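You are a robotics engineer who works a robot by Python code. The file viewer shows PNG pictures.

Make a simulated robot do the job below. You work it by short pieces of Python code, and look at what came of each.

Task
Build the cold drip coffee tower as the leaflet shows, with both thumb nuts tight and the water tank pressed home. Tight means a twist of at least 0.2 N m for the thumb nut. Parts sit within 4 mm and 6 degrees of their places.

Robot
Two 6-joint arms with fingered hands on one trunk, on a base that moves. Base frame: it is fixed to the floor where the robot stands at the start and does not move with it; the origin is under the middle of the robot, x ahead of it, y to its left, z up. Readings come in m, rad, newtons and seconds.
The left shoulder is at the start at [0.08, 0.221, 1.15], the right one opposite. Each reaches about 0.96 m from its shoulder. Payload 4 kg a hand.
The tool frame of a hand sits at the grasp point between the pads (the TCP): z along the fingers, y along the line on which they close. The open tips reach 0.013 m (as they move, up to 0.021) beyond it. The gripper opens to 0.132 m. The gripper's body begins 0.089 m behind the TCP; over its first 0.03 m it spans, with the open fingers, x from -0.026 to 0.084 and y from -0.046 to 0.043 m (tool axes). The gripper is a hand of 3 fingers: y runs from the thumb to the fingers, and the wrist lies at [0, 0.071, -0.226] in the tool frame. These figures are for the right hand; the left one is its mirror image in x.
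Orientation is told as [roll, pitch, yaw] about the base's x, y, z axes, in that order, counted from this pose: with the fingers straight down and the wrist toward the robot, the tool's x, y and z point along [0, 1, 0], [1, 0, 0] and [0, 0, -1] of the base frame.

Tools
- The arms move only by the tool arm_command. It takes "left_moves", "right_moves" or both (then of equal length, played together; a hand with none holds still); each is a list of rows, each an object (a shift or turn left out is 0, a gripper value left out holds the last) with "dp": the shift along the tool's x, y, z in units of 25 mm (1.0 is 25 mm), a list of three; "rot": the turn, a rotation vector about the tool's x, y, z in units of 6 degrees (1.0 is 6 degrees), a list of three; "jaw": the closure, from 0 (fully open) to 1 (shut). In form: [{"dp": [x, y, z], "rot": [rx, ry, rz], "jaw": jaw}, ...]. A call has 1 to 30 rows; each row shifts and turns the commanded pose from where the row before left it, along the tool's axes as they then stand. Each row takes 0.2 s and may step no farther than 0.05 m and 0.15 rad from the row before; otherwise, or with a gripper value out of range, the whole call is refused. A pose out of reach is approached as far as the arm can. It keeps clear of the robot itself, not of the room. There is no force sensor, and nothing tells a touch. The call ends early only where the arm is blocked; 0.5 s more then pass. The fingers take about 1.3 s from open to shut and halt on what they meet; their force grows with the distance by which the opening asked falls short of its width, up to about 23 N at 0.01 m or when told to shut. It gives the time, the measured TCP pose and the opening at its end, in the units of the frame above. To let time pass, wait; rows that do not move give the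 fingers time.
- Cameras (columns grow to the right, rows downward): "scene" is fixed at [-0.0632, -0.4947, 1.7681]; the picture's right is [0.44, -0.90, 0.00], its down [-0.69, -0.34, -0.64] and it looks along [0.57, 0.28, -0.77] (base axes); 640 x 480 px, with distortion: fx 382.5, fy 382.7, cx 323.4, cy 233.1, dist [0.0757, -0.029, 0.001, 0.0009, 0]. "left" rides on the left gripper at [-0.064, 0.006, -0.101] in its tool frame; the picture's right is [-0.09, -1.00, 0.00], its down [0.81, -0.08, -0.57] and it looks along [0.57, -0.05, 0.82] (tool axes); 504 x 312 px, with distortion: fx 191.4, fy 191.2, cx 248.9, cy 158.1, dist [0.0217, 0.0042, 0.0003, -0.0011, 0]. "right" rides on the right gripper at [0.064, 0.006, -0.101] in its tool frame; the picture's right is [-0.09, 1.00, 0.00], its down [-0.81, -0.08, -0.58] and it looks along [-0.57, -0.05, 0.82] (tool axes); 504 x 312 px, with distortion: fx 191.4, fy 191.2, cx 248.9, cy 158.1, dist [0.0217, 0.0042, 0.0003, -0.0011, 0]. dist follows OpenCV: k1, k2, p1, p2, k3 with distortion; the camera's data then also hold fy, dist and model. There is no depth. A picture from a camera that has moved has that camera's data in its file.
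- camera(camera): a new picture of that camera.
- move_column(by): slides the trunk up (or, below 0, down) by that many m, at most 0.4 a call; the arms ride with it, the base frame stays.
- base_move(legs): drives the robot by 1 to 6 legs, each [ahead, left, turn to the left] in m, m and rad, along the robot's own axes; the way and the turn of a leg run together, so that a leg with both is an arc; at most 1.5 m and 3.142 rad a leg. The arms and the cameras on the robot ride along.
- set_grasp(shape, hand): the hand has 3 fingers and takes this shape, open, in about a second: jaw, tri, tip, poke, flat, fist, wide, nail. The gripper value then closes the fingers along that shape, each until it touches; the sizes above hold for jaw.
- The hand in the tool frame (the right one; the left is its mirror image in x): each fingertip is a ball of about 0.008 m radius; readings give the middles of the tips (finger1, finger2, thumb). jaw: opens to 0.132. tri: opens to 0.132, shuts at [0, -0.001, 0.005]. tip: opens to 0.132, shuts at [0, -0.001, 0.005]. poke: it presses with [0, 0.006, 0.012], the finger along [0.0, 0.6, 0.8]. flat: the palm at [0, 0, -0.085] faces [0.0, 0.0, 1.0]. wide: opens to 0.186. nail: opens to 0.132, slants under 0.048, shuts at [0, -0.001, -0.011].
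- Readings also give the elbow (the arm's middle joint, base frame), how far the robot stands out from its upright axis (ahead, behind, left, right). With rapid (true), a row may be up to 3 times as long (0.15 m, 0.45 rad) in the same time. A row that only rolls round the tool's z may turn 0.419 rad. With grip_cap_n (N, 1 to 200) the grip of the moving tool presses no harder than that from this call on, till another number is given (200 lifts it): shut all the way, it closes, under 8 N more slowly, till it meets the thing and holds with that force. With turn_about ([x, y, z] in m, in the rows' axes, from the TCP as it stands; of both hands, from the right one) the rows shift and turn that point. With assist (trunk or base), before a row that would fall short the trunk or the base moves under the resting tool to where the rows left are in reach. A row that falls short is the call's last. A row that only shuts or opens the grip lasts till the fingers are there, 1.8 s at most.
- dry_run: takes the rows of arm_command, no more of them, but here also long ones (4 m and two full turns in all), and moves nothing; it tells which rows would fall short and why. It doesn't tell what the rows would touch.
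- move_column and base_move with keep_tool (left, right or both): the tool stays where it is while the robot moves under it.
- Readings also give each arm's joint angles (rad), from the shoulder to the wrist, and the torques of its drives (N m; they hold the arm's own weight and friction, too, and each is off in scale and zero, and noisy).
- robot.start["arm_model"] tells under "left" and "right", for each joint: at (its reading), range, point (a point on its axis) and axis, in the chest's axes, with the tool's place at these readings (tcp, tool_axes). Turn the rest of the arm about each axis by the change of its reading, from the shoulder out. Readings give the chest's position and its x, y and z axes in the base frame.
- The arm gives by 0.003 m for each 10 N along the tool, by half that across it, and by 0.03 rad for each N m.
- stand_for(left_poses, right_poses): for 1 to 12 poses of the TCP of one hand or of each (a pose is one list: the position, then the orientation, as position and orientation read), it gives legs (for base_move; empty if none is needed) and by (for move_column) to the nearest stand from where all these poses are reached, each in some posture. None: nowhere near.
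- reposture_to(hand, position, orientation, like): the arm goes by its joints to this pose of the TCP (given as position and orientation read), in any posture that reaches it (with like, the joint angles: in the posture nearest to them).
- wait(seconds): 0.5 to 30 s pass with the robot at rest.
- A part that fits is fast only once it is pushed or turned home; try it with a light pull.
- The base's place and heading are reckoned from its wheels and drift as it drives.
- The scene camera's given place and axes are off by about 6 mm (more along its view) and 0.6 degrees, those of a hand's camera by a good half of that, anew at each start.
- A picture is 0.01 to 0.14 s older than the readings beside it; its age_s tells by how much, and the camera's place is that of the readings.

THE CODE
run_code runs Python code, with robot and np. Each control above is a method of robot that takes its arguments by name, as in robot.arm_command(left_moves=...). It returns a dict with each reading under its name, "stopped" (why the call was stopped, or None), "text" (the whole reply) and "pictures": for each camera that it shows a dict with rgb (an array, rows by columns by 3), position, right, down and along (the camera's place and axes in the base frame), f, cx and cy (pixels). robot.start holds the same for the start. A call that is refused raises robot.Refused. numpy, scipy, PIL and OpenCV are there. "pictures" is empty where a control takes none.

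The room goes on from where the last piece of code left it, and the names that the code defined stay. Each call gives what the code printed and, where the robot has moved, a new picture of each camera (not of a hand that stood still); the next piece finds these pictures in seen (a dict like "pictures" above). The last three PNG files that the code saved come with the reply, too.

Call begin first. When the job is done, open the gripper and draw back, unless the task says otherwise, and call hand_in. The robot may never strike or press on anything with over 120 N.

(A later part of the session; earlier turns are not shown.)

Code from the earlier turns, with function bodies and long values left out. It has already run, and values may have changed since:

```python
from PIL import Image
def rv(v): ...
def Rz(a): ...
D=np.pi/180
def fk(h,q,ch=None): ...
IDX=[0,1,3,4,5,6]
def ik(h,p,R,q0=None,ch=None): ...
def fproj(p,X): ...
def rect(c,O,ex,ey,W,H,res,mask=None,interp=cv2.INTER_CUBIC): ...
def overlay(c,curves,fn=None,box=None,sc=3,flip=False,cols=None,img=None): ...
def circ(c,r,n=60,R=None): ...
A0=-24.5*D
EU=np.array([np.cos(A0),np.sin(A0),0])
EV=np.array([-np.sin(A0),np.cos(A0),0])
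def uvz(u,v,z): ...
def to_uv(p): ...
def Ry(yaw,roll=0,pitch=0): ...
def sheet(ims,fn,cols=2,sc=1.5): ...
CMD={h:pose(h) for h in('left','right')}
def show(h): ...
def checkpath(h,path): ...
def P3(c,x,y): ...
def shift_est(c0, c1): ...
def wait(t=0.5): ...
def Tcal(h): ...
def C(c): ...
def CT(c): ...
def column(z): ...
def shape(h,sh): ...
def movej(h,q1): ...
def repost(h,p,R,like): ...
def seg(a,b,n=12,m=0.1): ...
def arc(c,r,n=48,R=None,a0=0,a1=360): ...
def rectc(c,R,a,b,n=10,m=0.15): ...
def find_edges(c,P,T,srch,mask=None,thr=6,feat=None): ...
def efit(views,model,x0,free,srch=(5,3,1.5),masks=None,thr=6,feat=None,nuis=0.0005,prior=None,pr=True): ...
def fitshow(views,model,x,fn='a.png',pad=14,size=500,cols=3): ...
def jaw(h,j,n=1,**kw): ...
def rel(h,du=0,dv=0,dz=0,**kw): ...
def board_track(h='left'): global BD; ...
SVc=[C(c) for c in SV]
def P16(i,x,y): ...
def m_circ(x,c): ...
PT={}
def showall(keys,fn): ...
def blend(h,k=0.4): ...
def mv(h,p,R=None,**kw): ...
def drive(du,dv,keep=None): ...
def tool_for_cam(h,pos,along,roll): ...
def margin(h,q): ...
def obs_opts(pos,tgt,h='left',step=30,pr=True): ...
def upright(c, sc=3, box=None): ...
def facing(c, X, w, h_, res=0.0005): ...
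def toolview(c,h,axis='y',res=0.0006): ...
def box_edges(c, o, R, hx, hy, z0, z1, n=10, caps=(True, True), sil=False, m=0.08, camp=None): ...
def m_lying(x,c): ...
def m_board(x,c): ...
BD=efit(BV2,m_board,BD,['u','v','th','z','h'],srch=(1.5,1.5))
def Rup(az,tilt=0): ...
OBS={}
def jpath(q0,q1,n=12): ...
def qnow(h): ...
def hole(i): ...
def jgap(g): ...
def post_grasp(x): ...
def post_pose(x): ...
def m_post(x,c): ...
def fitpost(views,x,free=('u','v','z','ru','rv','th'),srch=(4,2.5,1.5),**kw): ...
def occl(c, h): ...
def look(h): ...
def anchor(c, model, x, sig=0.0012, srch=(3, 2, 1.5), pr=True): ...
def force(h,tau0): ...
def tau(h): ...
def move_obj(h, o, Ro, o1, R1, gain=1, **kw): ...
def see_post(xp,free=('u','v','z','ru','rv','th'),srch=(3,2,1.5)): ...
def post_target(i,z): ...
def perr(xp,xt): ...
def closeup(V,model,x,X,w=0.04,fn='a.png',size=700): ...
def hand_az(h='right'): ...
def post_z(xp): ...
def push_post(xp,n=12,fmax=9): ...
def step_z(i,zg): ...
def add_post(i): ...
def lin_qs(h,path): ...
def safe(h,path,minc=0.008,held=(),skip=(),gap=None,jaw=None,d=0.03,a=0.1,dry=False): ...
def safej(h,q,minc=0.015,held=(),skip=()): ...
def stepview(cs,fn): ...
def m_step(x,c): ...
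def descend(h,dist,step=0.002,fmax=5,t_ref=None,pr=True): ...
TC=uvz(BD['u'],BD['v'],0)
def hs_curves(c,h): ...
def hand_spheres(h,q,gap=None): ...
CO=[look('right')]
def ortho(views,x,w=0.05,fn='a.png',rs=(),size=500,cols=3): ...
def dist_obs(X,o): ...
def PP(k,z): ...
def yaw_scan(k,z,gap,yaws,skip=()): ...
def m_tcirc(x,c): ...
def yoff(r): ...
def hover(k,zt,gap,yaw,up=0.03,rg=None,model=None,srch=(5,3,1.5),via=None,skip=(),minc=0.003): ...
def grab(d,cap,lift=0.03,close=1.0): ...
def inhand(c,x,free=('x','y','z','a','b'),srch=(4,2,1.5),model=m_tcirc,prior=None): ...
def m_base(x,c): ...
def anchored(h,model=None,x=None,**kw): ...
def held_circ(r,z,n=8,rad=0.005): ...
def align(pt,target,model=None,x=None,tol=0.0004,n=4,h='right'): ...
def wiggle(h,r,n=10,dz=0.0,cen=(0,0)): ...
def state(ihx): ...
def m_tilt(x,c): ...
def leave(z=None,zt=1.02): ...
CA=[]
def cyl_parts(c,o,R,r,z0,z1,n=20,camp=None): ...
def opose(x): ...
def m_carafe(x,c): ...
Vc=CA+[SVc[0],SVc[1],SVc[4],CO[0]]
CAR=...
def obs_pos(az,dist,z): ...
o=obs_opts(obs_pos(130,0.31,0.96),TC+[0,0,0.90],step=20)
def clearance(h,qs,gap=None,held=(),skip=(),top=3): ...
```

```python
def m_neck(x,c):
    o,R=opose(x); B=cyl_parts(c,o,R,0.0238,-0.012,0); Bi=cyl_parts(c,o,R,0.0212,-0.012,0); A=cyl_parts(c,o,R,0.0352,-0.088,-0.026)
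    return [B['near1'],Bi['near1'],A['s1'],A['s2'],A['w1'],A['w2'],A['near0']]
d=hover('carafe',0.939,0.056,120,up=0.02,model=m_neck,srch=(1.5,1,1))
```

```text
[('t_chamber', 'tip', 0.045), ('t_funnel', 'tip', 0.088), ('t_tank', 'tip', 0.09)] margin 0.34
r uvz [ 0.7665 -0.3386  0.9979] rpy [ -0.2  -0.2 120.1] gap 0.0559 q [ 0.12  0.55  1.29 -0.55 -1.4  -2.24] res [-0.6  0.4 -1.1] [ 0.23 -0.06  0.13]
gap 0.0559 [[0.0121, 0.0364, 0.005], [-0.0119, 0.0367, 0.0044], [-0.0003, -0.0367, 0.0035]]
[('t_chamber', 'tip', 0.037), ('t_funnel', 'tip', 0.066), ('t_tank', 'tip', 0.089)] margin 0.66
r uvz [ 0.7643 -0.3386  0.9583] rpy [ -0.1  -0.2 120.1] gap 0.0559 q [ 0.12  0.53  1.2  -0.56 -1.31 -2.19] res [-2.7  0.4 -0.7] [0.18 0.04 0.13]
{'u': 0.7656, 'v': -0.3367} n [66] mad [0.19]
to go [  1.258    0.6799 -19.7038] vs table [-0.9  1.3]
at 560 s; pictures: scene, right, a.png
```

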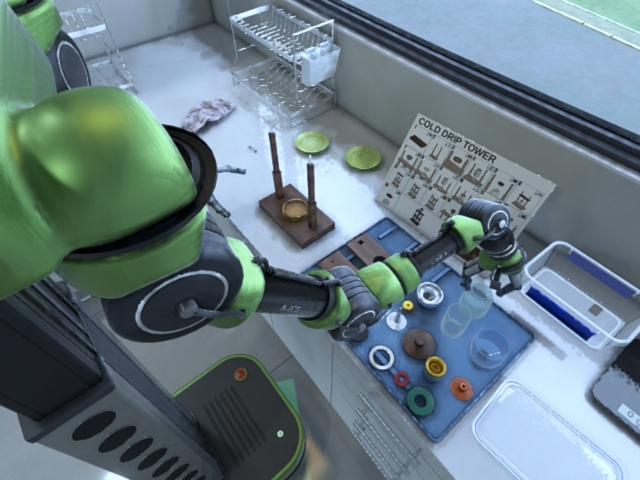

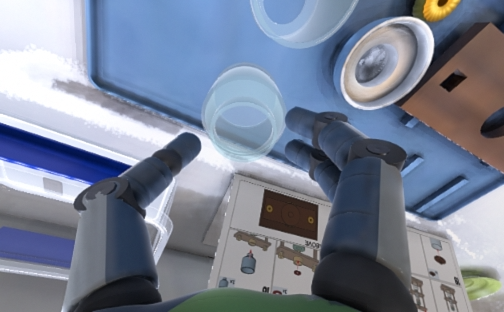

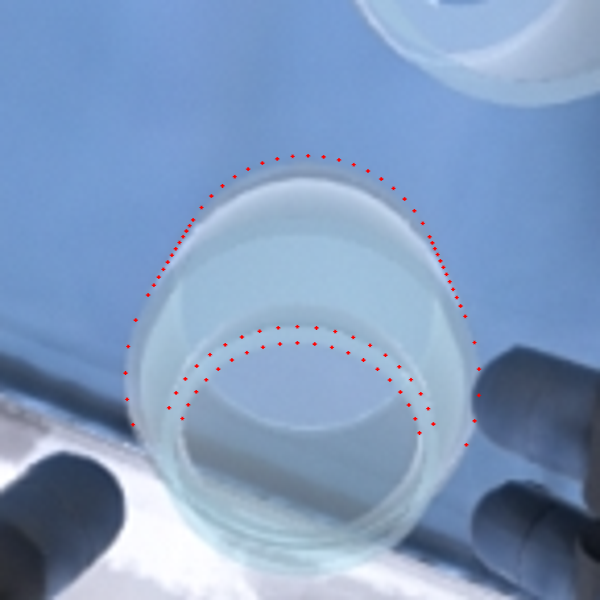

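```python
cs=grab(d,15,0.03)
def m_neck(x,c):
    o,R=opose(x); B=cyl_parts(c,o,R,0.0238,-0.012,0); Bi=cyl_parts(c,o,R,0.0212,-0.012,0); A=cyl_parts(c,o,R,0.0345,-0.088,-0.026)
    return [B['near1'],B['far1'],Bi['near1'],A['near0'],A['s1'],A['s2']]
ims=[]
for c in cs:
    ct=CT(c); x=dict(x=0,y=0.001,z=-0.003); ims.append(overlay(ct,[np.vstack([l[0] for l in m_neck(x,ct)])],None,(175,50,315,200),3.8))
sheet(ims,'a.png',3,1)
```

```text
r uvz [ 0.7689 -0.3392  0.9401] rpy [ -0.1  -0.2 120.1] gap 0.0559 q [ 0.12  0.54  1.14 -0.56 -1.26 -2.15] res [ 1.6 -1.   1.1] [0.11 0.02 0.08]
gap 0.043 [[0.0113, 0.0285, 0.0063], [-0.0119, 0.0303, 0.0049], [-0.0003, -0.0291, 0.0033]]
r uvz [ 0.7668 -0.3383  0.9697] rpy [ -0.2  -0.2 120.1] gap 0.043 q [ 0.12  0.54  1.23 -0.55 -1.33 -2.2 ] res [-0.4 -0.1  0.7] [ 0.16 -0.08  0.08]
[[0.0113, 0.0285, 0.0063], [-0.0119, 0.0303, 0.0049], [-0.0003, -0.0291, 0.0033]]
at 566 s; pictures: scene, right, b.png, a.png
```

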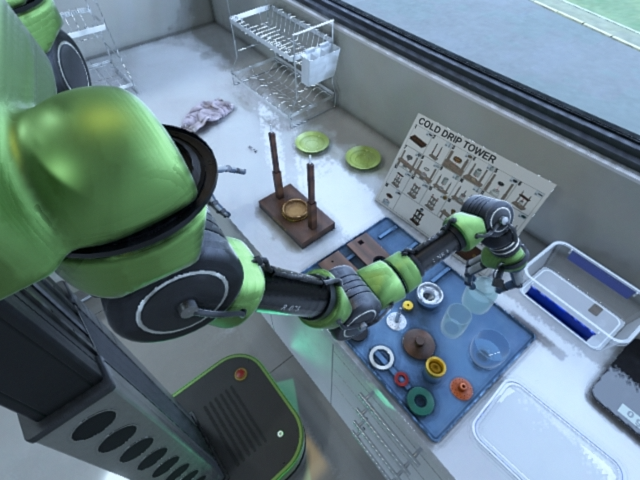

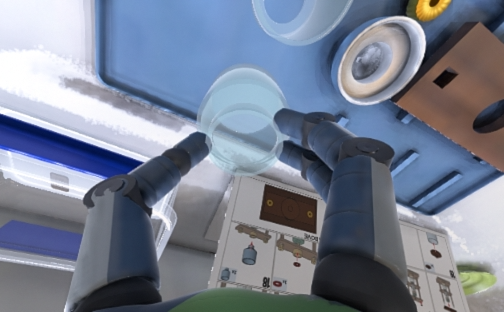

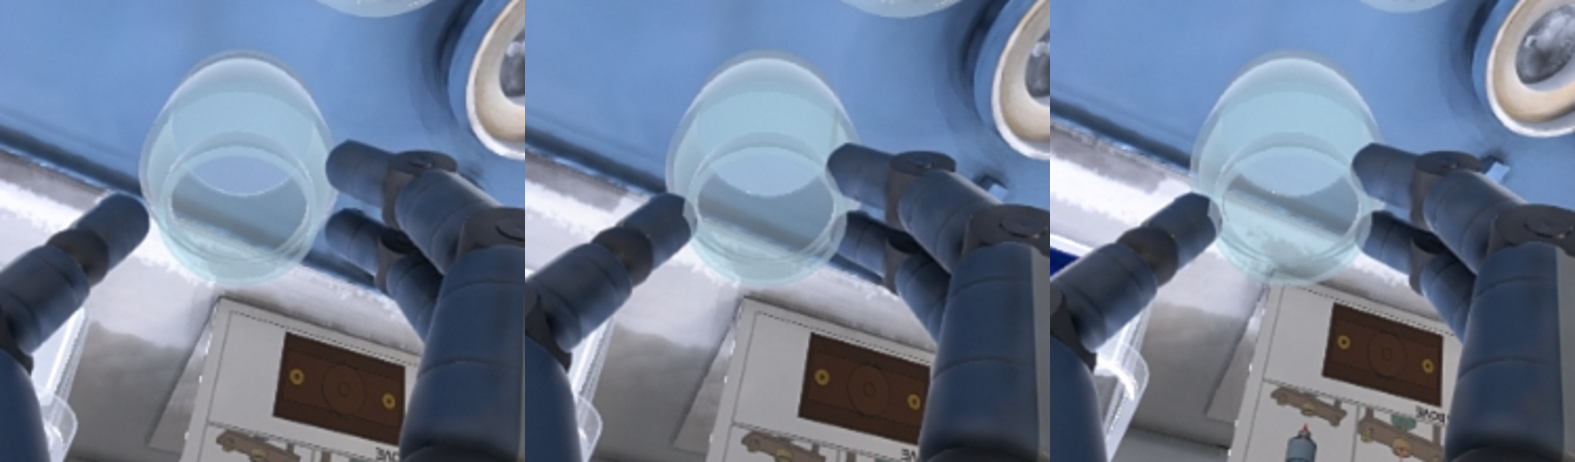

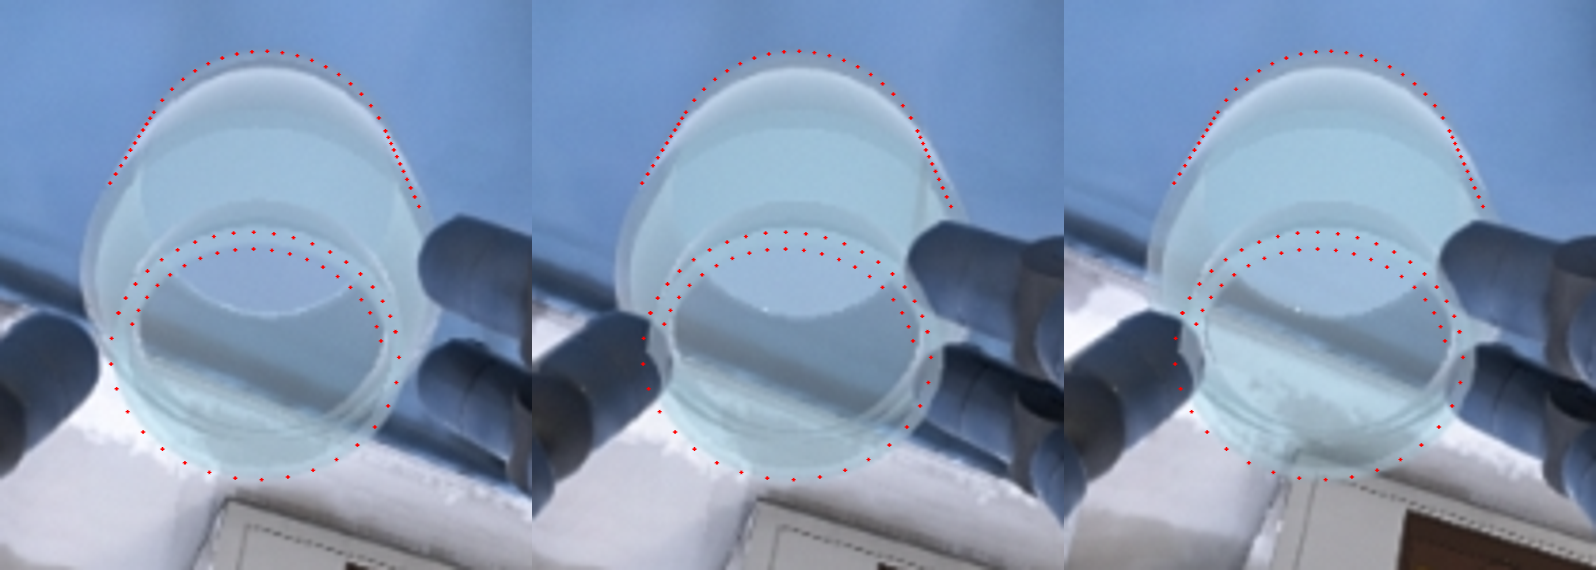

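```python
ih=inhand(cs[2],dict(x=0.0003,y=0.0022,z=-0.0025),free=('x','y'),srch=(1,1),model=m_neck)
del OBS['t_carafe']; HC=held_circ(0.03,0.081)+held_circ(0.03,0.05)
p=CMD['right'][0]
safe('right',[(np.r_[p[:2],1.055],Ry(120))],held=HC,d=0.015)
def enter(z,zt=None,zin=None):
    zt=zt or max(z,1.02); return [(uvz(0.49,0.03,zt),Ry(150)),(uvz(0.49,0.205,z),Ry(150)),(uvz(0.53,BD['v'],z),Ry(150)),(TC+[0,0,zin or z],Ry(150))]
safe('right',[(uvz(0.62,-0.15,1.055),Ry(140))]+enter(1.0,1.03),held=HC,d=0.025)
pt=np.array([ih['x'],ih['y'],ih['z']+0.088])
CC=uvz(0.6023,0.2199,0)
a=align(pt,CC+[0,0,0.900])
cl=anchored('left'); p,R=a['tcp']; top=to_uv(p+R@[ih['x'],ih['y'],ih['z']])
def m_car2(x,c):
    o,R=opose(x); A=cyl_parts(c,o,R,0.0348,-0.088,-0.028); return [A['s1'],A['s2'],A['near0']]
x=dict(u=top[0],v=top[1],z=top[2]); closeup([a,cl],lambda x,c:m_car2(x,c)+[arc(CC+[0,0,0.8956],0.0404),arc(CC+[0,0,0.8956],0.036)],x,TC+[0,0,0.92],0.06,'b.png',800)
```

```text
{'x': 0.0004, 'y': 0.0025} n [61] mad [0.39]
[('t_chamber', 'held', 0.032), ('t_funnel', 'held', 0.052), ('counter', 'held', 0.054)] margin 0.49
r uvz [ 0.7682 -0.3387  1.0556] rpy [  0.1   0.1 120.1] gap 0.043 q [ 0.12  0.59  1.39 -0.55 -1.52 -2.32] res [ 1.  -0.5  0.6] [-0.16  0.04  0.13]
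[('coaster', 'held', 0.018), ('postu-1', 'cam', 0.019), ('postu1', 'neck', 0.033)] margin 0.13
r uvz [0.6052 0.2194 0.9977] rpy [  0.1   0.1 149.6] gap 0.043 q [-0.89  0.64  1.13 -0.69 -1.63 -1.82] res [ 2.8 -0.  -2.3] [-0.16 -0.04 -0.37]
anchor right [-0.3 -0.5 -0.4]
err [ -1.5   -1.58 -12.61]
anchor right [-0.2 -0.5 -0.7]
err [ 0.5  -0.27 -0.81]
anchor right [-0.6 -0.  -0.7]
err [ 0.18 -0.06  0.38]
anchor left [ 0.2 -1.   0.4]
at 579 s; pictures: scene, right, c.png, b.png
```

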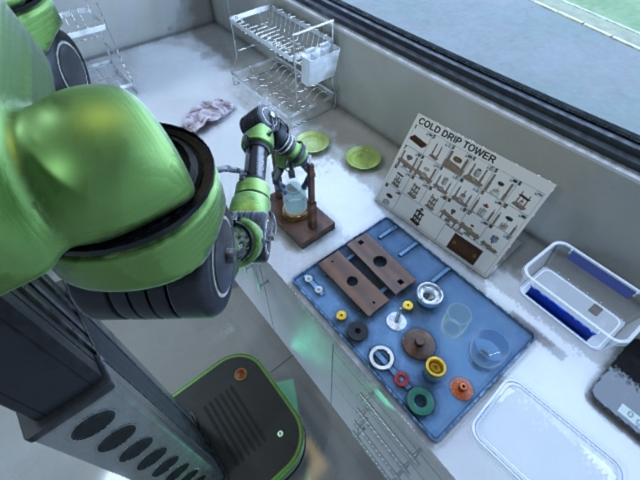

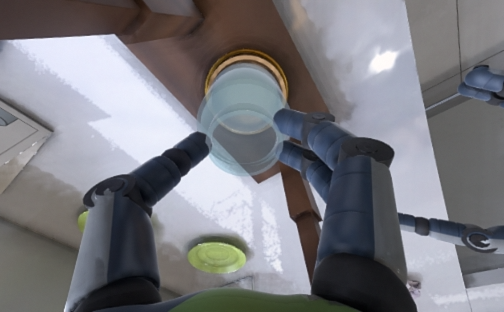

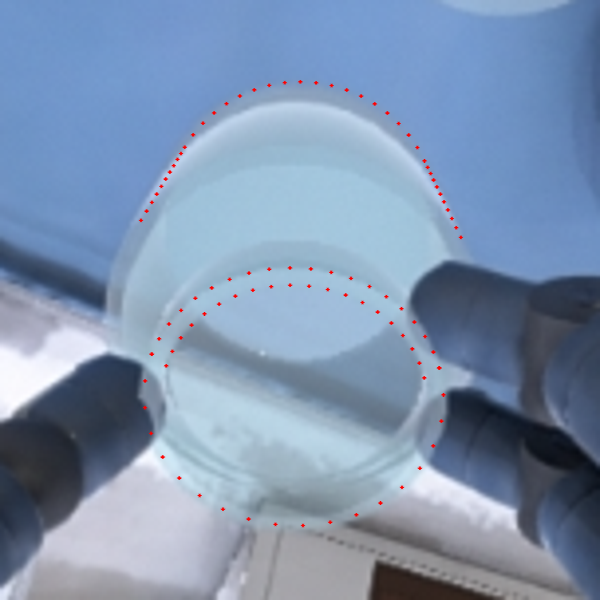

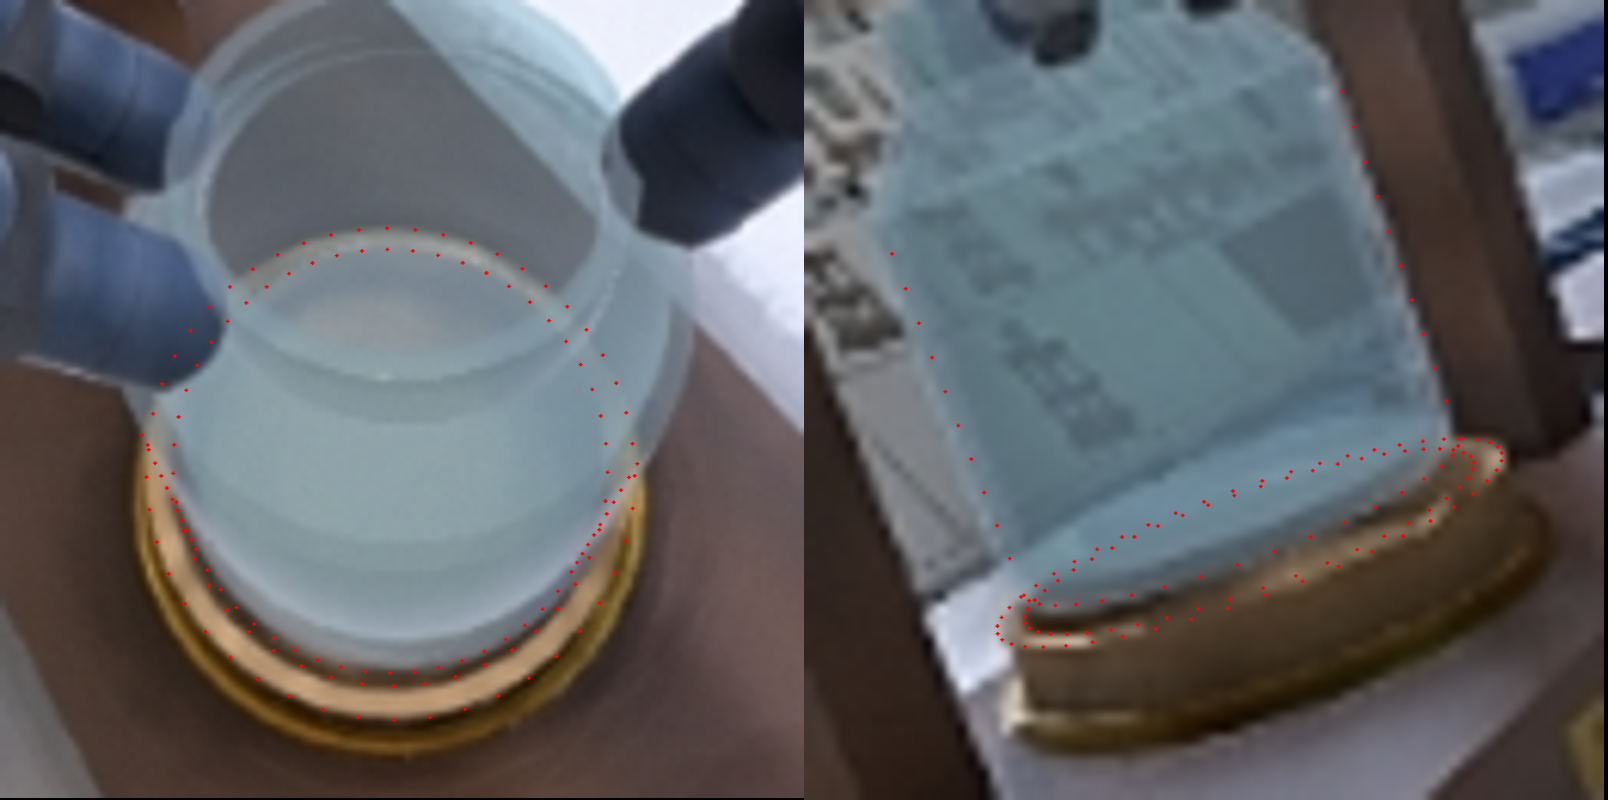

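```python
rel('right',-0.0004,-0.0003,-0.001,verbose=False); wait(); t0=tau('right'); descend('right',0.022,0.002,3,t0)
a=anchored('right'); cl=anchored('left'); p,R=a['tcp']; top=to_uv(p+R@[ih['x'],ih['y'],ih['z']]); print(top)
x=dict(u=top[0],v=top[1],z=top[2]); closeup([a,cl],lambda x,c:m_car2(x,c)+[arc(CC+[0,0,0.8956],0.0404)],x,TC+[0,0,0.92],0.06,'b.png',800)
```

```text
down 2.0 z 0.9813 F [ 0.2  0.1 -0.6] res [ 0.2  0.5 -1.5]
down 4.0 z 0.9796 F [ 0.5 -0.2 -0.6] res [ 1.4  0.3 -1.2]
down 6.0 z 0.978 F [ 0.7 -0.3 -1. ] res [ 1.9  0.8 -0.8]
down 8.0 z 0.9747 F [ 0.4 -0.1 -0.7] res [ 2.4  1.2 -2.1]
down 10.0 z 0.9734 F [ 0.3 -0.1 -0.1] res [ 2.   1.  -1.4]
down 12.0 z 0.9712 F [ 0.3  0.  -0.1] res [ 2.   0.6 -1.6]
down 14.0 z 0.9695 F [ 0.7  0.3 -1.6] res [ 2.4  1.  -1.3]
down 16.0 z 0.9688 F [ 0.6  1.6 -5. ] res [ 2.  0. -0.]
anchor right [-0.1 -1.  -0.7]
anchor left [ 0.  -1.2  0.5]
[0.6019 0.2194 0.9719]
at 592 s; pictures: scene, right, b.png
```

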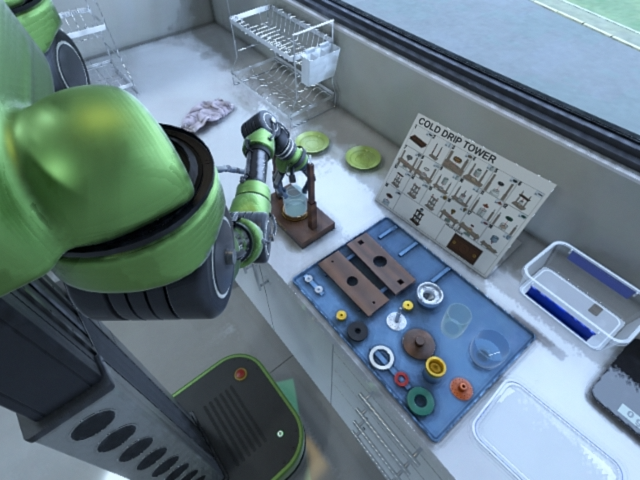

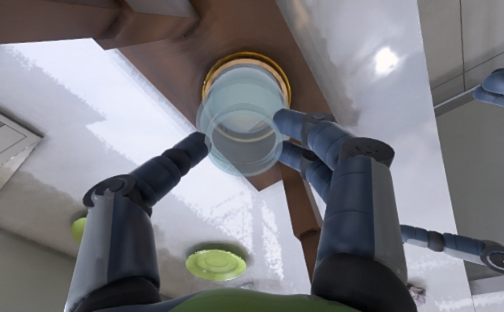

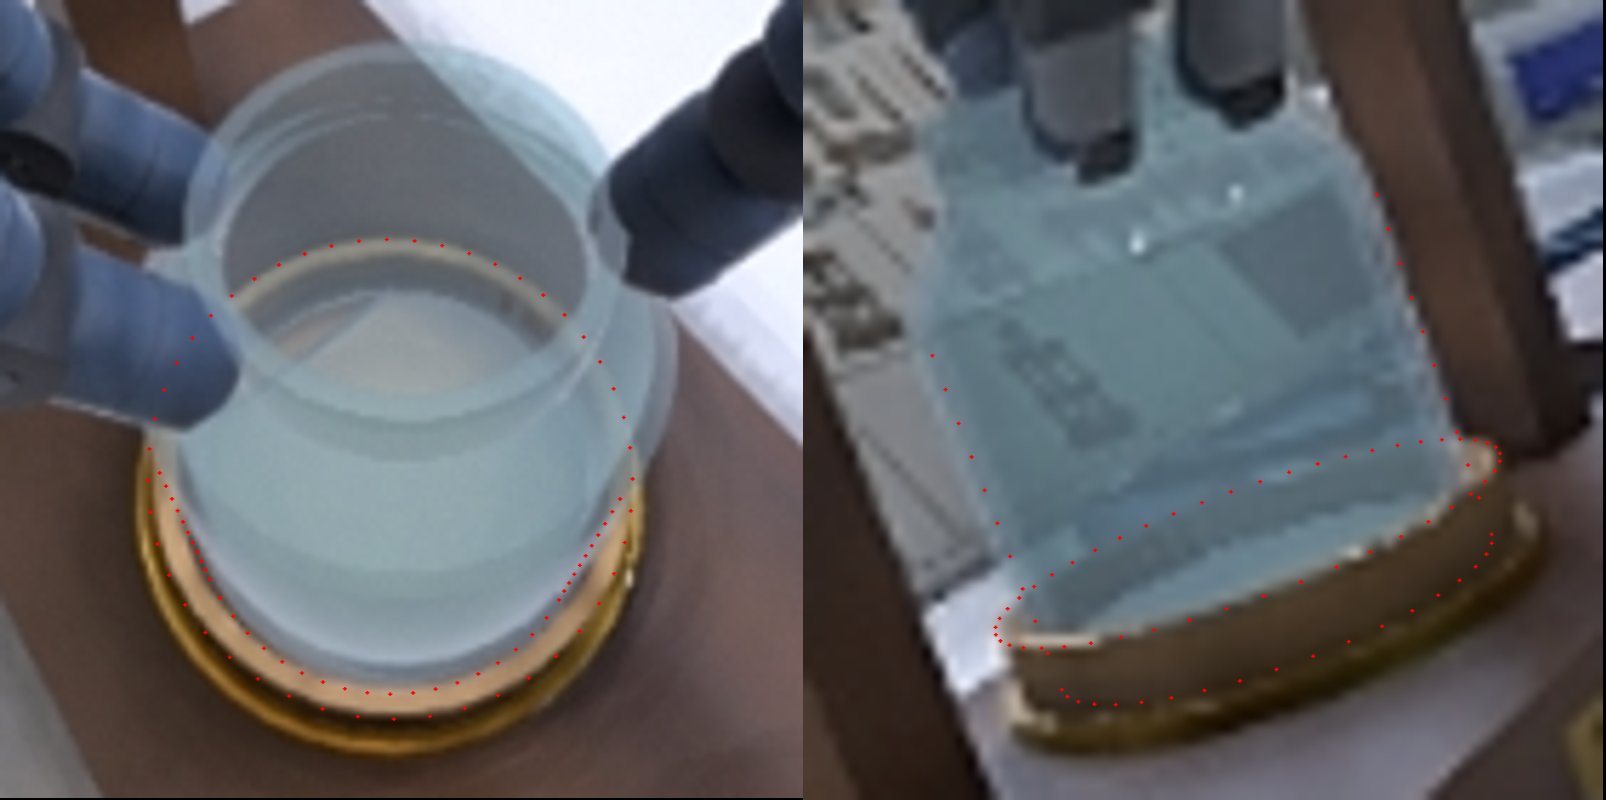

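```python
rel('right',0,0,0.0015,verbose=False); jaw('right',jgap(0.06),3); rel('right',0,0,0.03,d=0.01); wait()
a=anchored('right'); cl=anchored('left')
def m_neck2(x,c):
    o,R=opose(x); B=cyl_parts(c,o,R,0.0238,-0.012,0); A=cyl_parts(c,o,R,0.0348,-0.08,-0.028)
    return [B['near1'],B['far1'],A['s1'],A['s2']]+([B['s1'],B['s2']] if c['hand']=='left' else [])
CM=efit([a,cl],m_neck2,dict(u=top[0],v=top[1],z=0.972),['u','v','z'],srch=(2,1.2,1),nuis=0,thr=3); fitshow([a,cl],m_neck2,CM,size=700)
OBS['carafe']=('cyl',TC,0.035,0.88,0.955); OBS['neck']=('cyl',TC,0.024,0.88,0.972)
def leave(z=None,zt=1.02):
    p=to_uv(CMD['right'][0]); z=z or p[2]
    return [(uvz(p[0],p[1],z),Ry(150)),(uvz(0.53,BD['v'],z),Ry(150)),(uvz(0.49,0.205,z),Ry(150)),(uvz(0.49,0.03,max(z,zt)),Ry(150))]
safe('right',leave(1.0)); 
BL=[]
for p,o in(((0.45,-0.11,0.93),(150,0,0)),((0.42,-0.20,0.92),(110,0,0))):
    safe('right',[(uvz(*p),Ry(*o))]); wait(); BL.append(look('right'))
ims=[]
for c in BL+[SVc[4]]:
    uv,z=fproj(c,PP('black',0.865)); r=0.04*c['f']/z; c_=dict(c); c_['rgb']=(255*np.clip(c['rgb']/200.,0,1)**0.7).astype(np.uint8)
    ims.append(overlay(c_,[circ(PP('black',0.868),0.026),circ(PP('black',0.862),0.026)],None,(uv[0]-r,uv[1]-r,uv[0]+r,uv[1]+r),520/(2*r),flip=True))
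sheet(ims,'b.png',3,1)
```

```text
gap 0.0596 [[0.0115, 0.0373, 0.0051], [-0.0113, 0.0377, 0.0052], [0.0007, -0.0389, 0.0045]]
r uvz [0.6018 0.217  0.9989] rpy [  0.1   0.1 149.6] gap 0.0596 q [-0.89  0.63  1.15 -0.69 -1.63 -1.82] res [-0.2 -0.3 -1.4] [-0.04 -0.05 -0.22]
anchor right [-1.2 -1.1 -0.8]
anchor left [ 0.4 -1.2  0.4]
{'u': 0.6024, 'v': 0.2192, 'z': 0.971} n [45, 70] mad [0.28, 0.4]
[('neck', 'tip', 0.015), ('postu-1', 'cam', 0.018), ('carafe', 'tip', 0.032)] margin 0.15
r uvz [0.4931 0.0285 1.0182] rpy [ -0.1   0.1 149.6] gap 0.0596 q [-0.8   0.08  2.04 -0.7  -1.84 -2.1 ] res [ 3.1 -1.5 -1.8] [ 0.02 -0.08 -0.37]
[('t_nut1', 'tip', 0.045), ('t_black', 'tip', 0.064), ('counter', 'tip', 0.067)] margin 0.21
r uvz [ 0.4511 -0.1109  0.9284] rpy [ -0.1  -0.1 150.3] gap 0.0596 q [-0.54 -0.32  2.15 -0.6  -1.46 -2.13] res [ 1.1 -0.9 -1.6] [ 0.13 -0.01  0.26]
[('t_black', 'tip', 0.042), ('t_nut1', 'tip', 0.043), ('counter', 'tip', 0.057)] margin 0.29
r uvz [ 0.4188 -0.1979  0.9193] rpy [  0.1   0.  109.9] gap 0.0596 q [-0.32 -0.37  2.16 -0.71 -1.73 -1.74] res [-1.2  2.1 -0.7] [-0.04  0.11 -0.07]
at 604 s; pictures: scene, right, a.png, b.png
```

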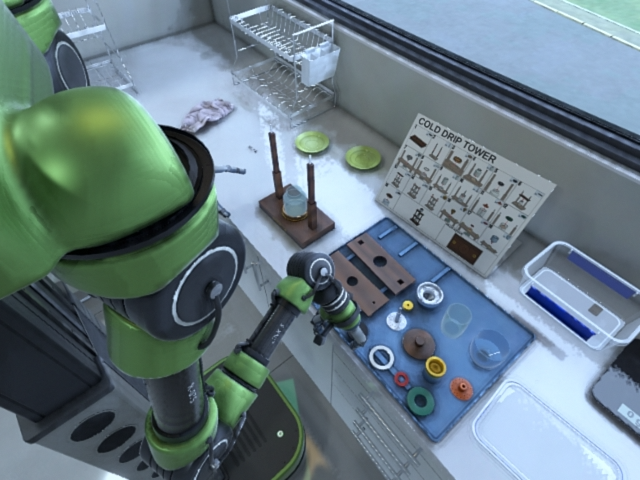

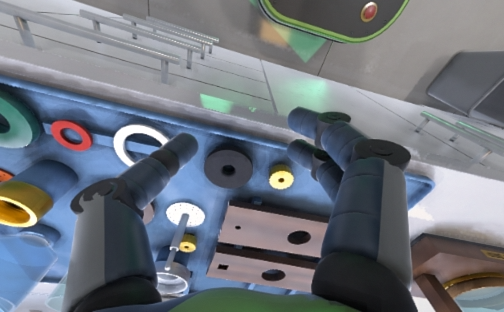

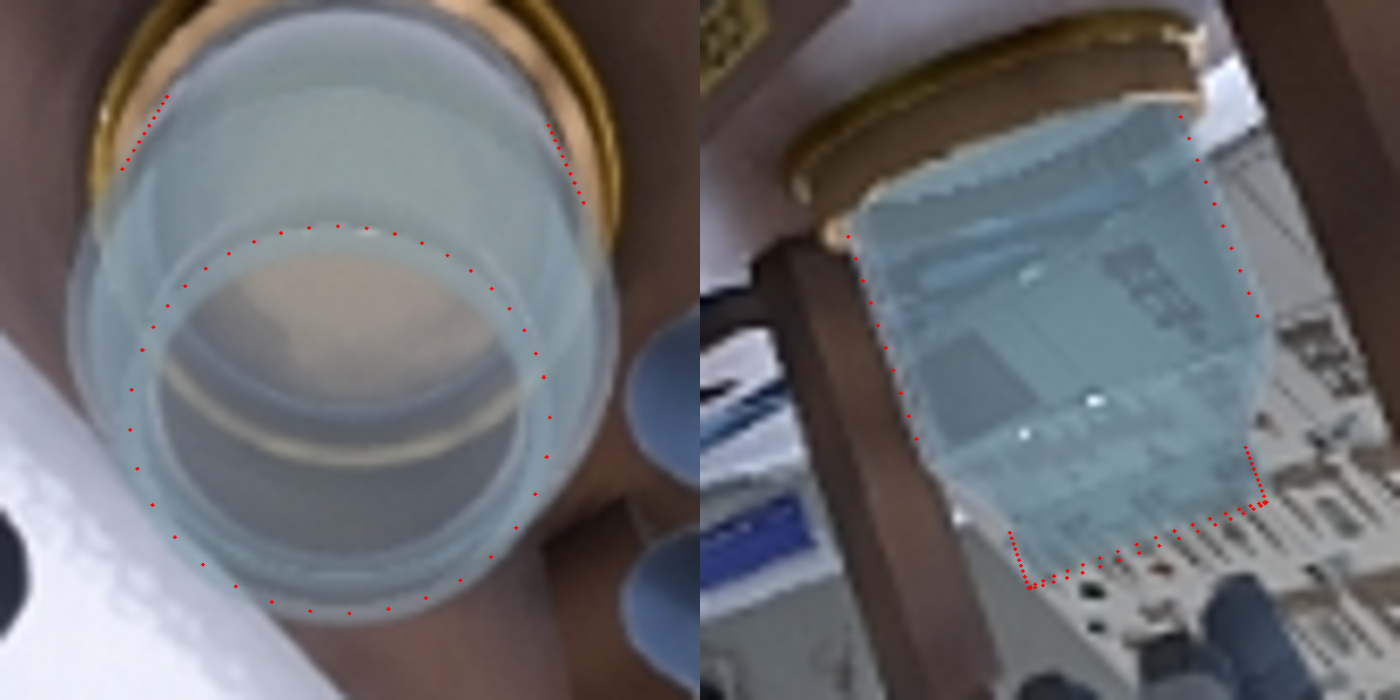

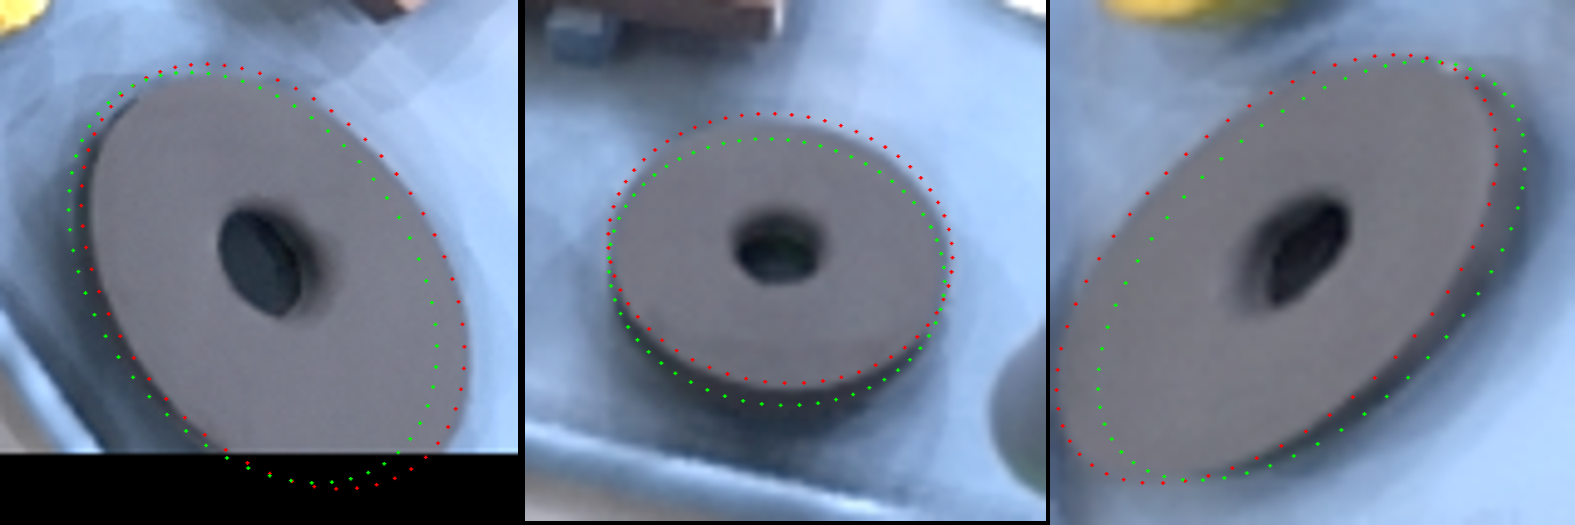

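```python
x=efit(BL+[SVc[0],SVc[2]],lambda x,c:[cyl_parts(c,*opose(x),x['r'],-0.005,0,30)[k] for k in('far1',)]+[arc(opose(x)[0],x['ri'],24)],dict(u=0.4843,v=-0.1985,z=0.8665,r=0.0257,ri=0.0072),['u','v','z','r','ri'],srch=(3,2,1.2),thr=4)
PT['black'].update(u=x['u'],v=x['v'],z=x['z'],r=x['r'])
yaw_scan('black',0.8685,0.06,(130,145,160))
```

```text
{'u': 0.484, 'v': -0.199, 'z': 0.8677, 'r': 0.0261, 'ri': 0.0071} n [44, 54, 53, 54] mad [0.17, 0.1, 0.19, 0.23]
130 ok 0.64 [('t_nut1', 'dip', 0.001), ('t_white', 'dip', 0.023), ('t_filt', 'dip', 0.042)]
145 ok 0.6 [('t_nut1', 'tip', 0.012), ('t_white', 'tip', 0.033), ('t_filt', 'dip', 0.036)]
160 ok 0.43 [('t_nut1', 'tip', 0.023), ('t_stem', 'knuckle', 0.034), ('t_filt', 'dip', 0.034)]
at 604 s; pictures: none, as the robot has not moved
```

```python
ims=[]
for c in BL+[SVc[2]]:
    im=rect(c,uvz(0.53,-0.12,0.858),-EV,-EU,750,550,0.0002)[0].copy()
    for u_ in np.arange(0.43,0.461,0.01): im[int(round((0.53-u_)/0.0002)),::5]=[255,0,0]
    ims.append(im)
sheet(ims,'a.png',2,1)
```

```text
at 604 s; pictures: a.png
```

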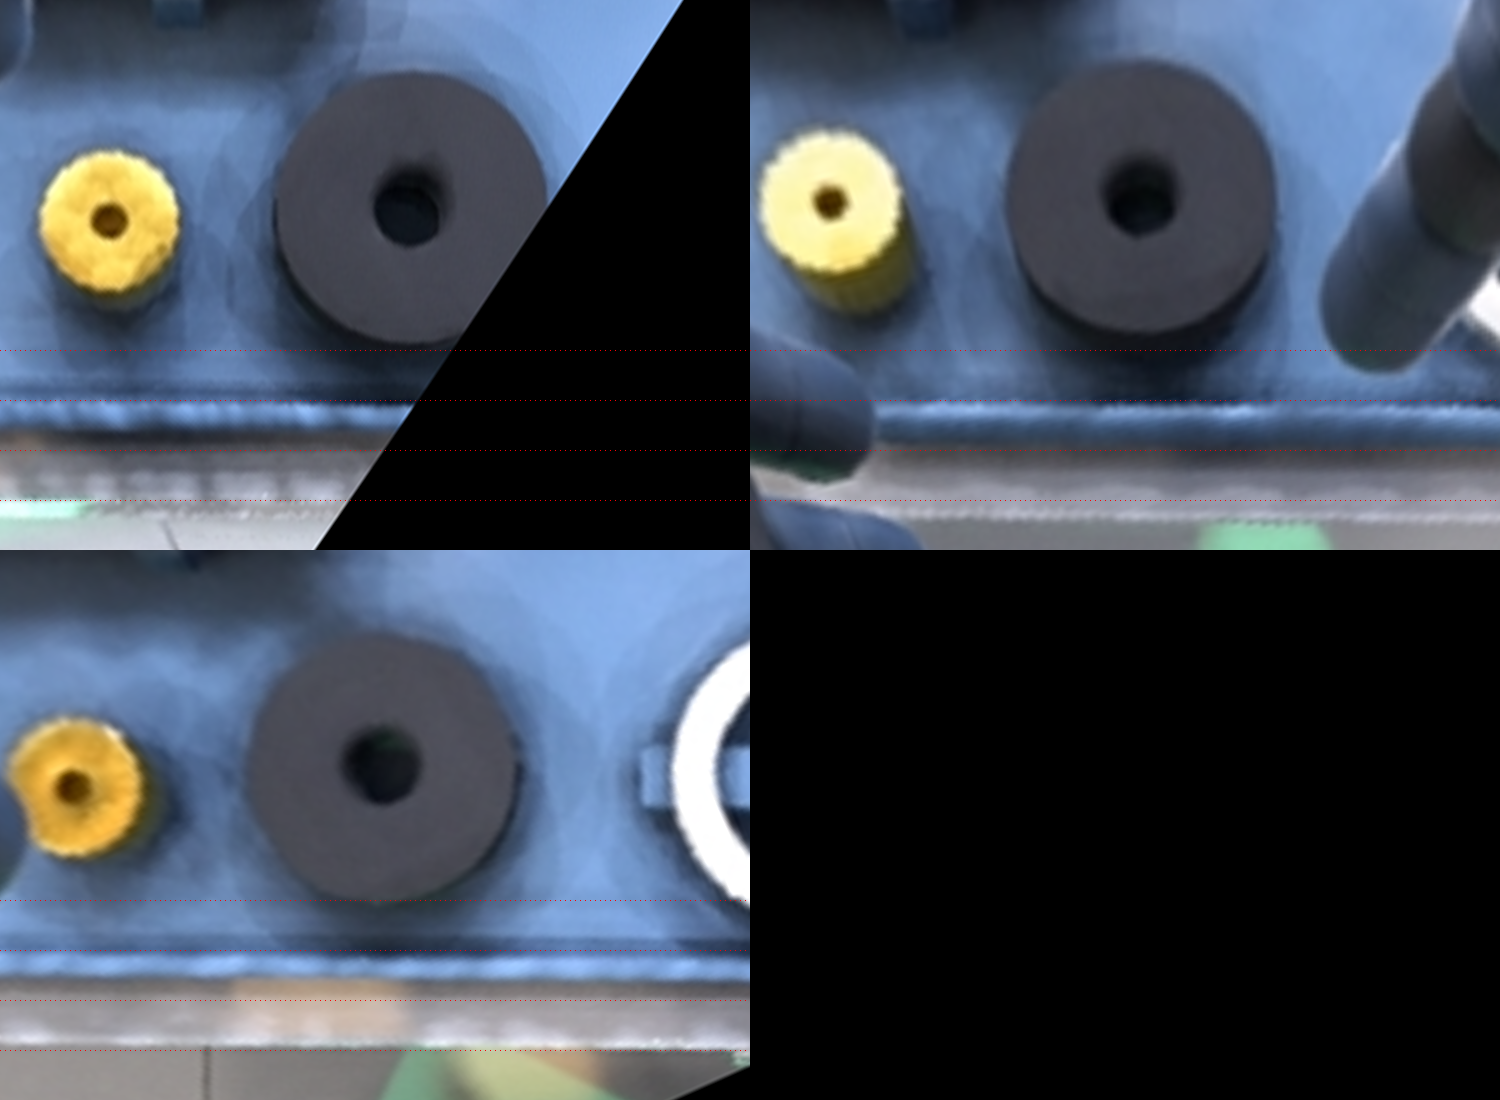

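```python
OBS['t_rim']=(uvz(0.447,-0.5,0.855),uvz(0.447,0.05,0.855),0.003)
PT['black'].update(z=0.8672,r=0.026)
def m_black(x,c): o,R=opose(x); return [cyl_parts(c,o,R,0.0261,-0.005,0,30)['far1'],cyl_parts(c,o,R,0.0261,-0.005,0,30)['near1'],arc(o,0.0071,24,R)]
d=hover('black',0.8695,0.055,133,up=0.02,model=m_black,srch=(3,2,1.2))
x=inhand(look('right'),dict(x=0,y=0.001,z=0.0223),free=('x','y','z'),srch=(3,2,1.2),model=m_black)
print(clearance('right',[ik('right',CMD['right'][0]+d,CMD['right'][1])[0]],skip=('t_black',)))
```

```text
[('t_nut1', 'tip', 0.046), ('t_rim', 'tip', 0.051), ('t_white', 'tip', 0.053)] margin 0.35
r uvz [ 0.4862 -0.2     0.9291] rpy [  0.1   0.4 132.8] gap 0.0554 q [-0.22 -0.26  2.11 -0.6  -1.47 -2.14] res [ 1.5 -0.2 -0.4] [-0.37 -0.19 -0.15]
gap 0.0553 [[0.0113, 0.0349, 0.0049], [-0.012, 0.0349, 0.0044], [-0.0003, -0.0356, 0.0039]]
[('t_nut1', 'tip', 0.011), ('t_rim', 'tip', 0.019), ('t_white', 'tip', 0.032)] margin 0.52
r uvz [ 0.4846 -0.2001  0.8898] rpy [  0.1   0.3 133.2] gap 0.0553 q [-0.22 -0.28  2.   -0.61 -1.37 -2.08] res [-0.1 -0.4  0.3] [-0.29 -0.19  0.19]
{'u': 0.4842, 'v': -0.1994} n [74] mad [0.33]
to go [  0.4871  -0.4348 -20.4697] vs table [ 0.2 -0.4]
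{'x': -0.0005, 'y': 0.0007, 'z': 0.0237} n [76] mad [0.17]
[('t_rim', 'tip', -0.001), ('t_nut1', 'dip', 0.004), ('counter', 'tip', 0.006)]
at 608 s; pictures: scene, right, a.png, c.png
```

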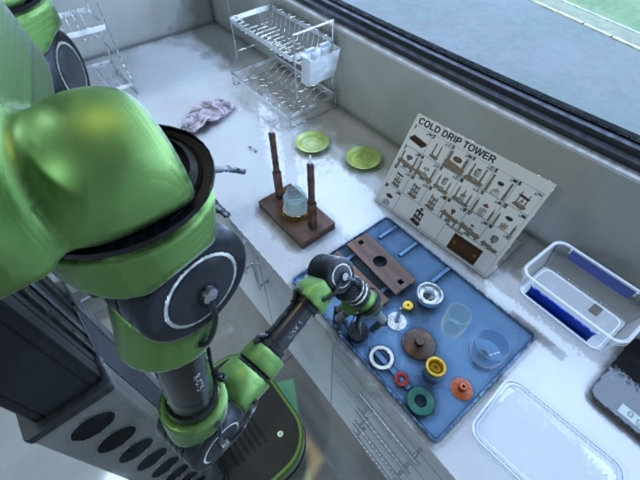

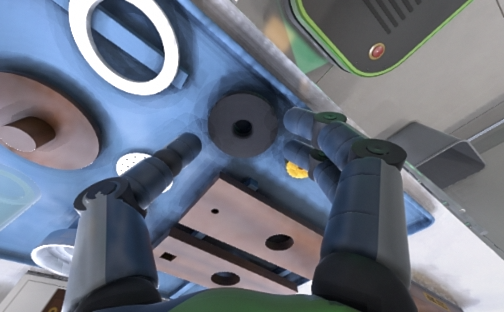

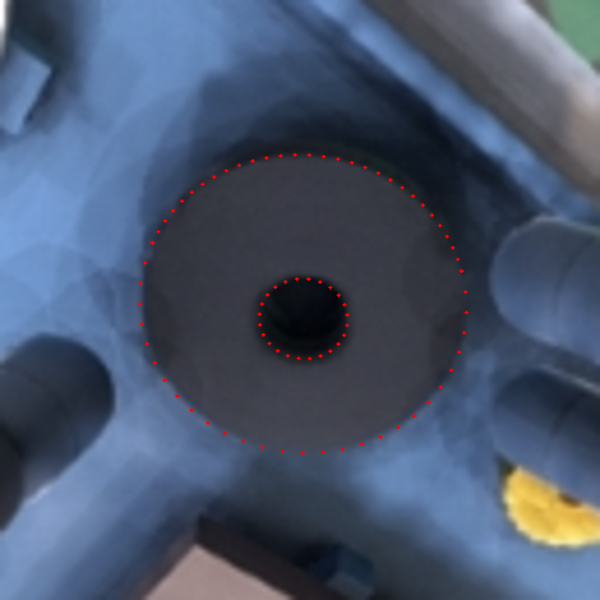

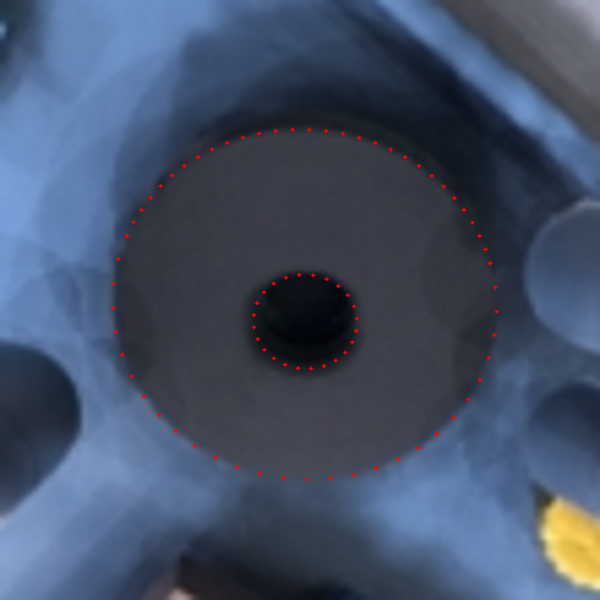

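```python
R=CMD['right'][1]; d=R@np.array([x['x'],x['y']-0.0018,0]); d[2]=-0.0217
cs=grab(d,8,0.03)
ih=inhand(cs[2],dict(x=0,y=0.001,z=0.002,a=0,b=0),srch=(3,2,1.2),model=m_black)
```

```text
r uvz [ 0.4874 -0.1991  0.871 ] rpy [  0.1   0.  133.1] gap 0.0545 q [-0.22 -0.27  1.95 -0.61 -1.32 -2.06] res [1.5 1.3 3.1] [0.08 0.12 0.06]
gap 0.0452 [[0.012, 0.0304, 0.0045], [-0.0124, 0.0288, 0.0048], [0.0005, -0.031, 0.0034]]
r uvz [ 0.4847 -0.1997  0.8976] rpy [  0.    0.1 133.1] gap 0.0452 q [-0.22 -0.28  2.03 -0.6  -1.39 -2.1 ] res [-1.1  0.8 -0.3] [ 0.03 -0.    0.06]
[[0.012, 0.0304, 0.0045], [-0.0115, 0.0296, 0.0049], [0.0005, -0.031, 0.0034]]
{'x': 0.0004, 'y': 0.0014, 'z': 0.0028, 'a': 0.0124, 'b': -0.0131} n [60] mad [0.16]
at 614 s; pictures: scene, right, b.png, c.png
```

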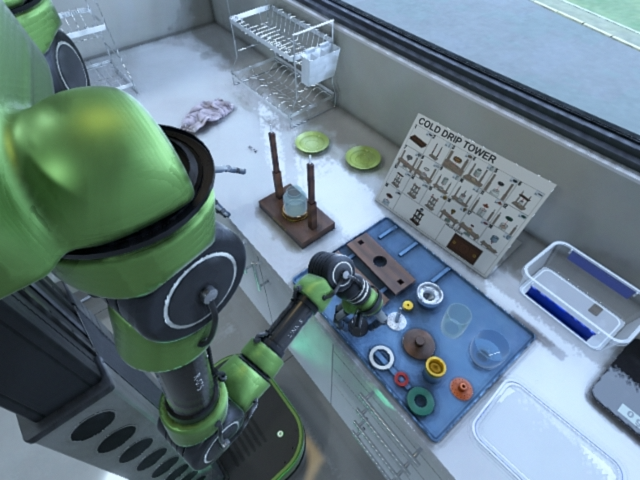

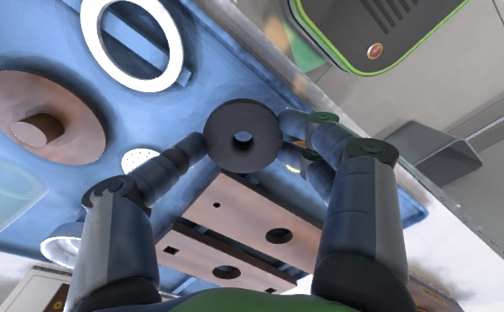

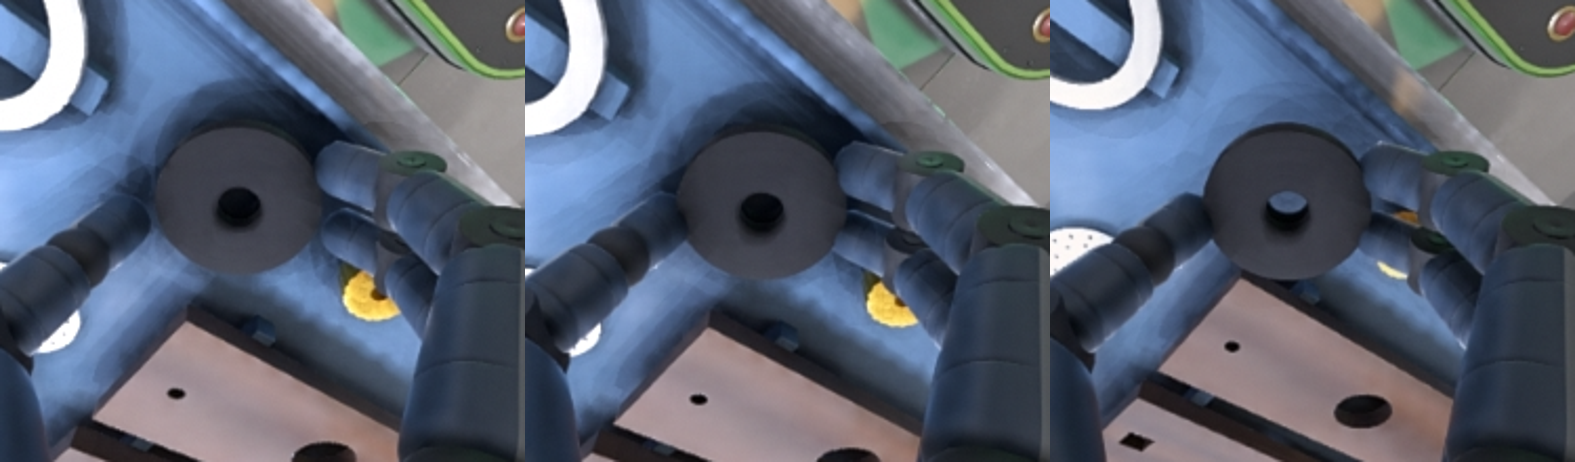

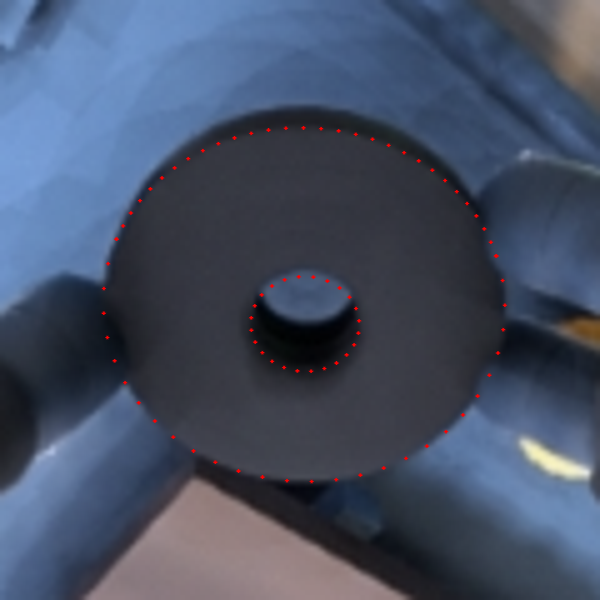

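```python
del OBS['t_black']; HC=held_circ(0.022,0.011)
p=CMD['right'][0]
safe('right',[(np.r_[p[:2],0.97],Ry(140))]+enter(1.005),held=HC,d=0.025)
ih=inhand(look('right'),ih,srch=(2,1.2),model=m_black)
pt=np.array([ih['x'],ih['y'],ih['z']]); CM0=uvz(CM['u'],CM['v'],0)
a=align(pt,CM0+[0,0,0.989]); cl=anchored('left')
def sideview(cl,X,w=0.05,h_=0.04,fn='b.png',marks=(),zs=(),res=0.0001):
    d=X-cl['position']; d[2]=0; d/=np.linalg.norm(d); ex=np.cross(d,[0,0,1.]); im=rect(cl,X-ex*w+[0,0,h_],ex,[0,0,-1.],int(2*w/res),int(2*h_/res),res)[0].copy()
    for m_ in marks:
        for s_ in(-1,1): im[::6,int(round((w+s_*m_)/res))]=[255,0,0]
    for z in zs: im[int(round((X[2]+h_-z)/res)),::6]=[0,255,0]
    if fn: Image.fromarray(im).save(fn)
    print('picture right =',to_uv(ex)); return im
sideview(cl,CM0+[0,0,0.975],marks=(0,0.0238,0.026),zs=(0.971,0.989));
```

```text
[('neck', 'held', 0.017), ('postu-1', 'cam', 0.019), ('carafe', 'held', 0.034)] margin 0.15
r uvz [0.602  0.2204 1.0057] rpy [  0.   -0.5 150.1] gap 0.0446 q [-0.89  0.64  1.17 -0.68 -1.65 -1.84] res [-0.4  1.   0.7] [0.23 0.4  0.09]
{'x': 0.0003, 'y': 0.0012, 'z': 0.0035, 'a': 0.0051, 'b': -0.0163} n [54] mad [0.16]
anchor right [-0.1 -0.6 -0.4]
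err [  0.35  -2.07 -14.11]
anchor right [-0.3 -0.5 -0.6]
err [ 0.31  0.02 -0.84]
anchor left [1.6 0.1 0.1]
picture right = [-0.7661 -0.6427  0.    ]
at 623 s; pictures: scene, right, c.png, b.png
```

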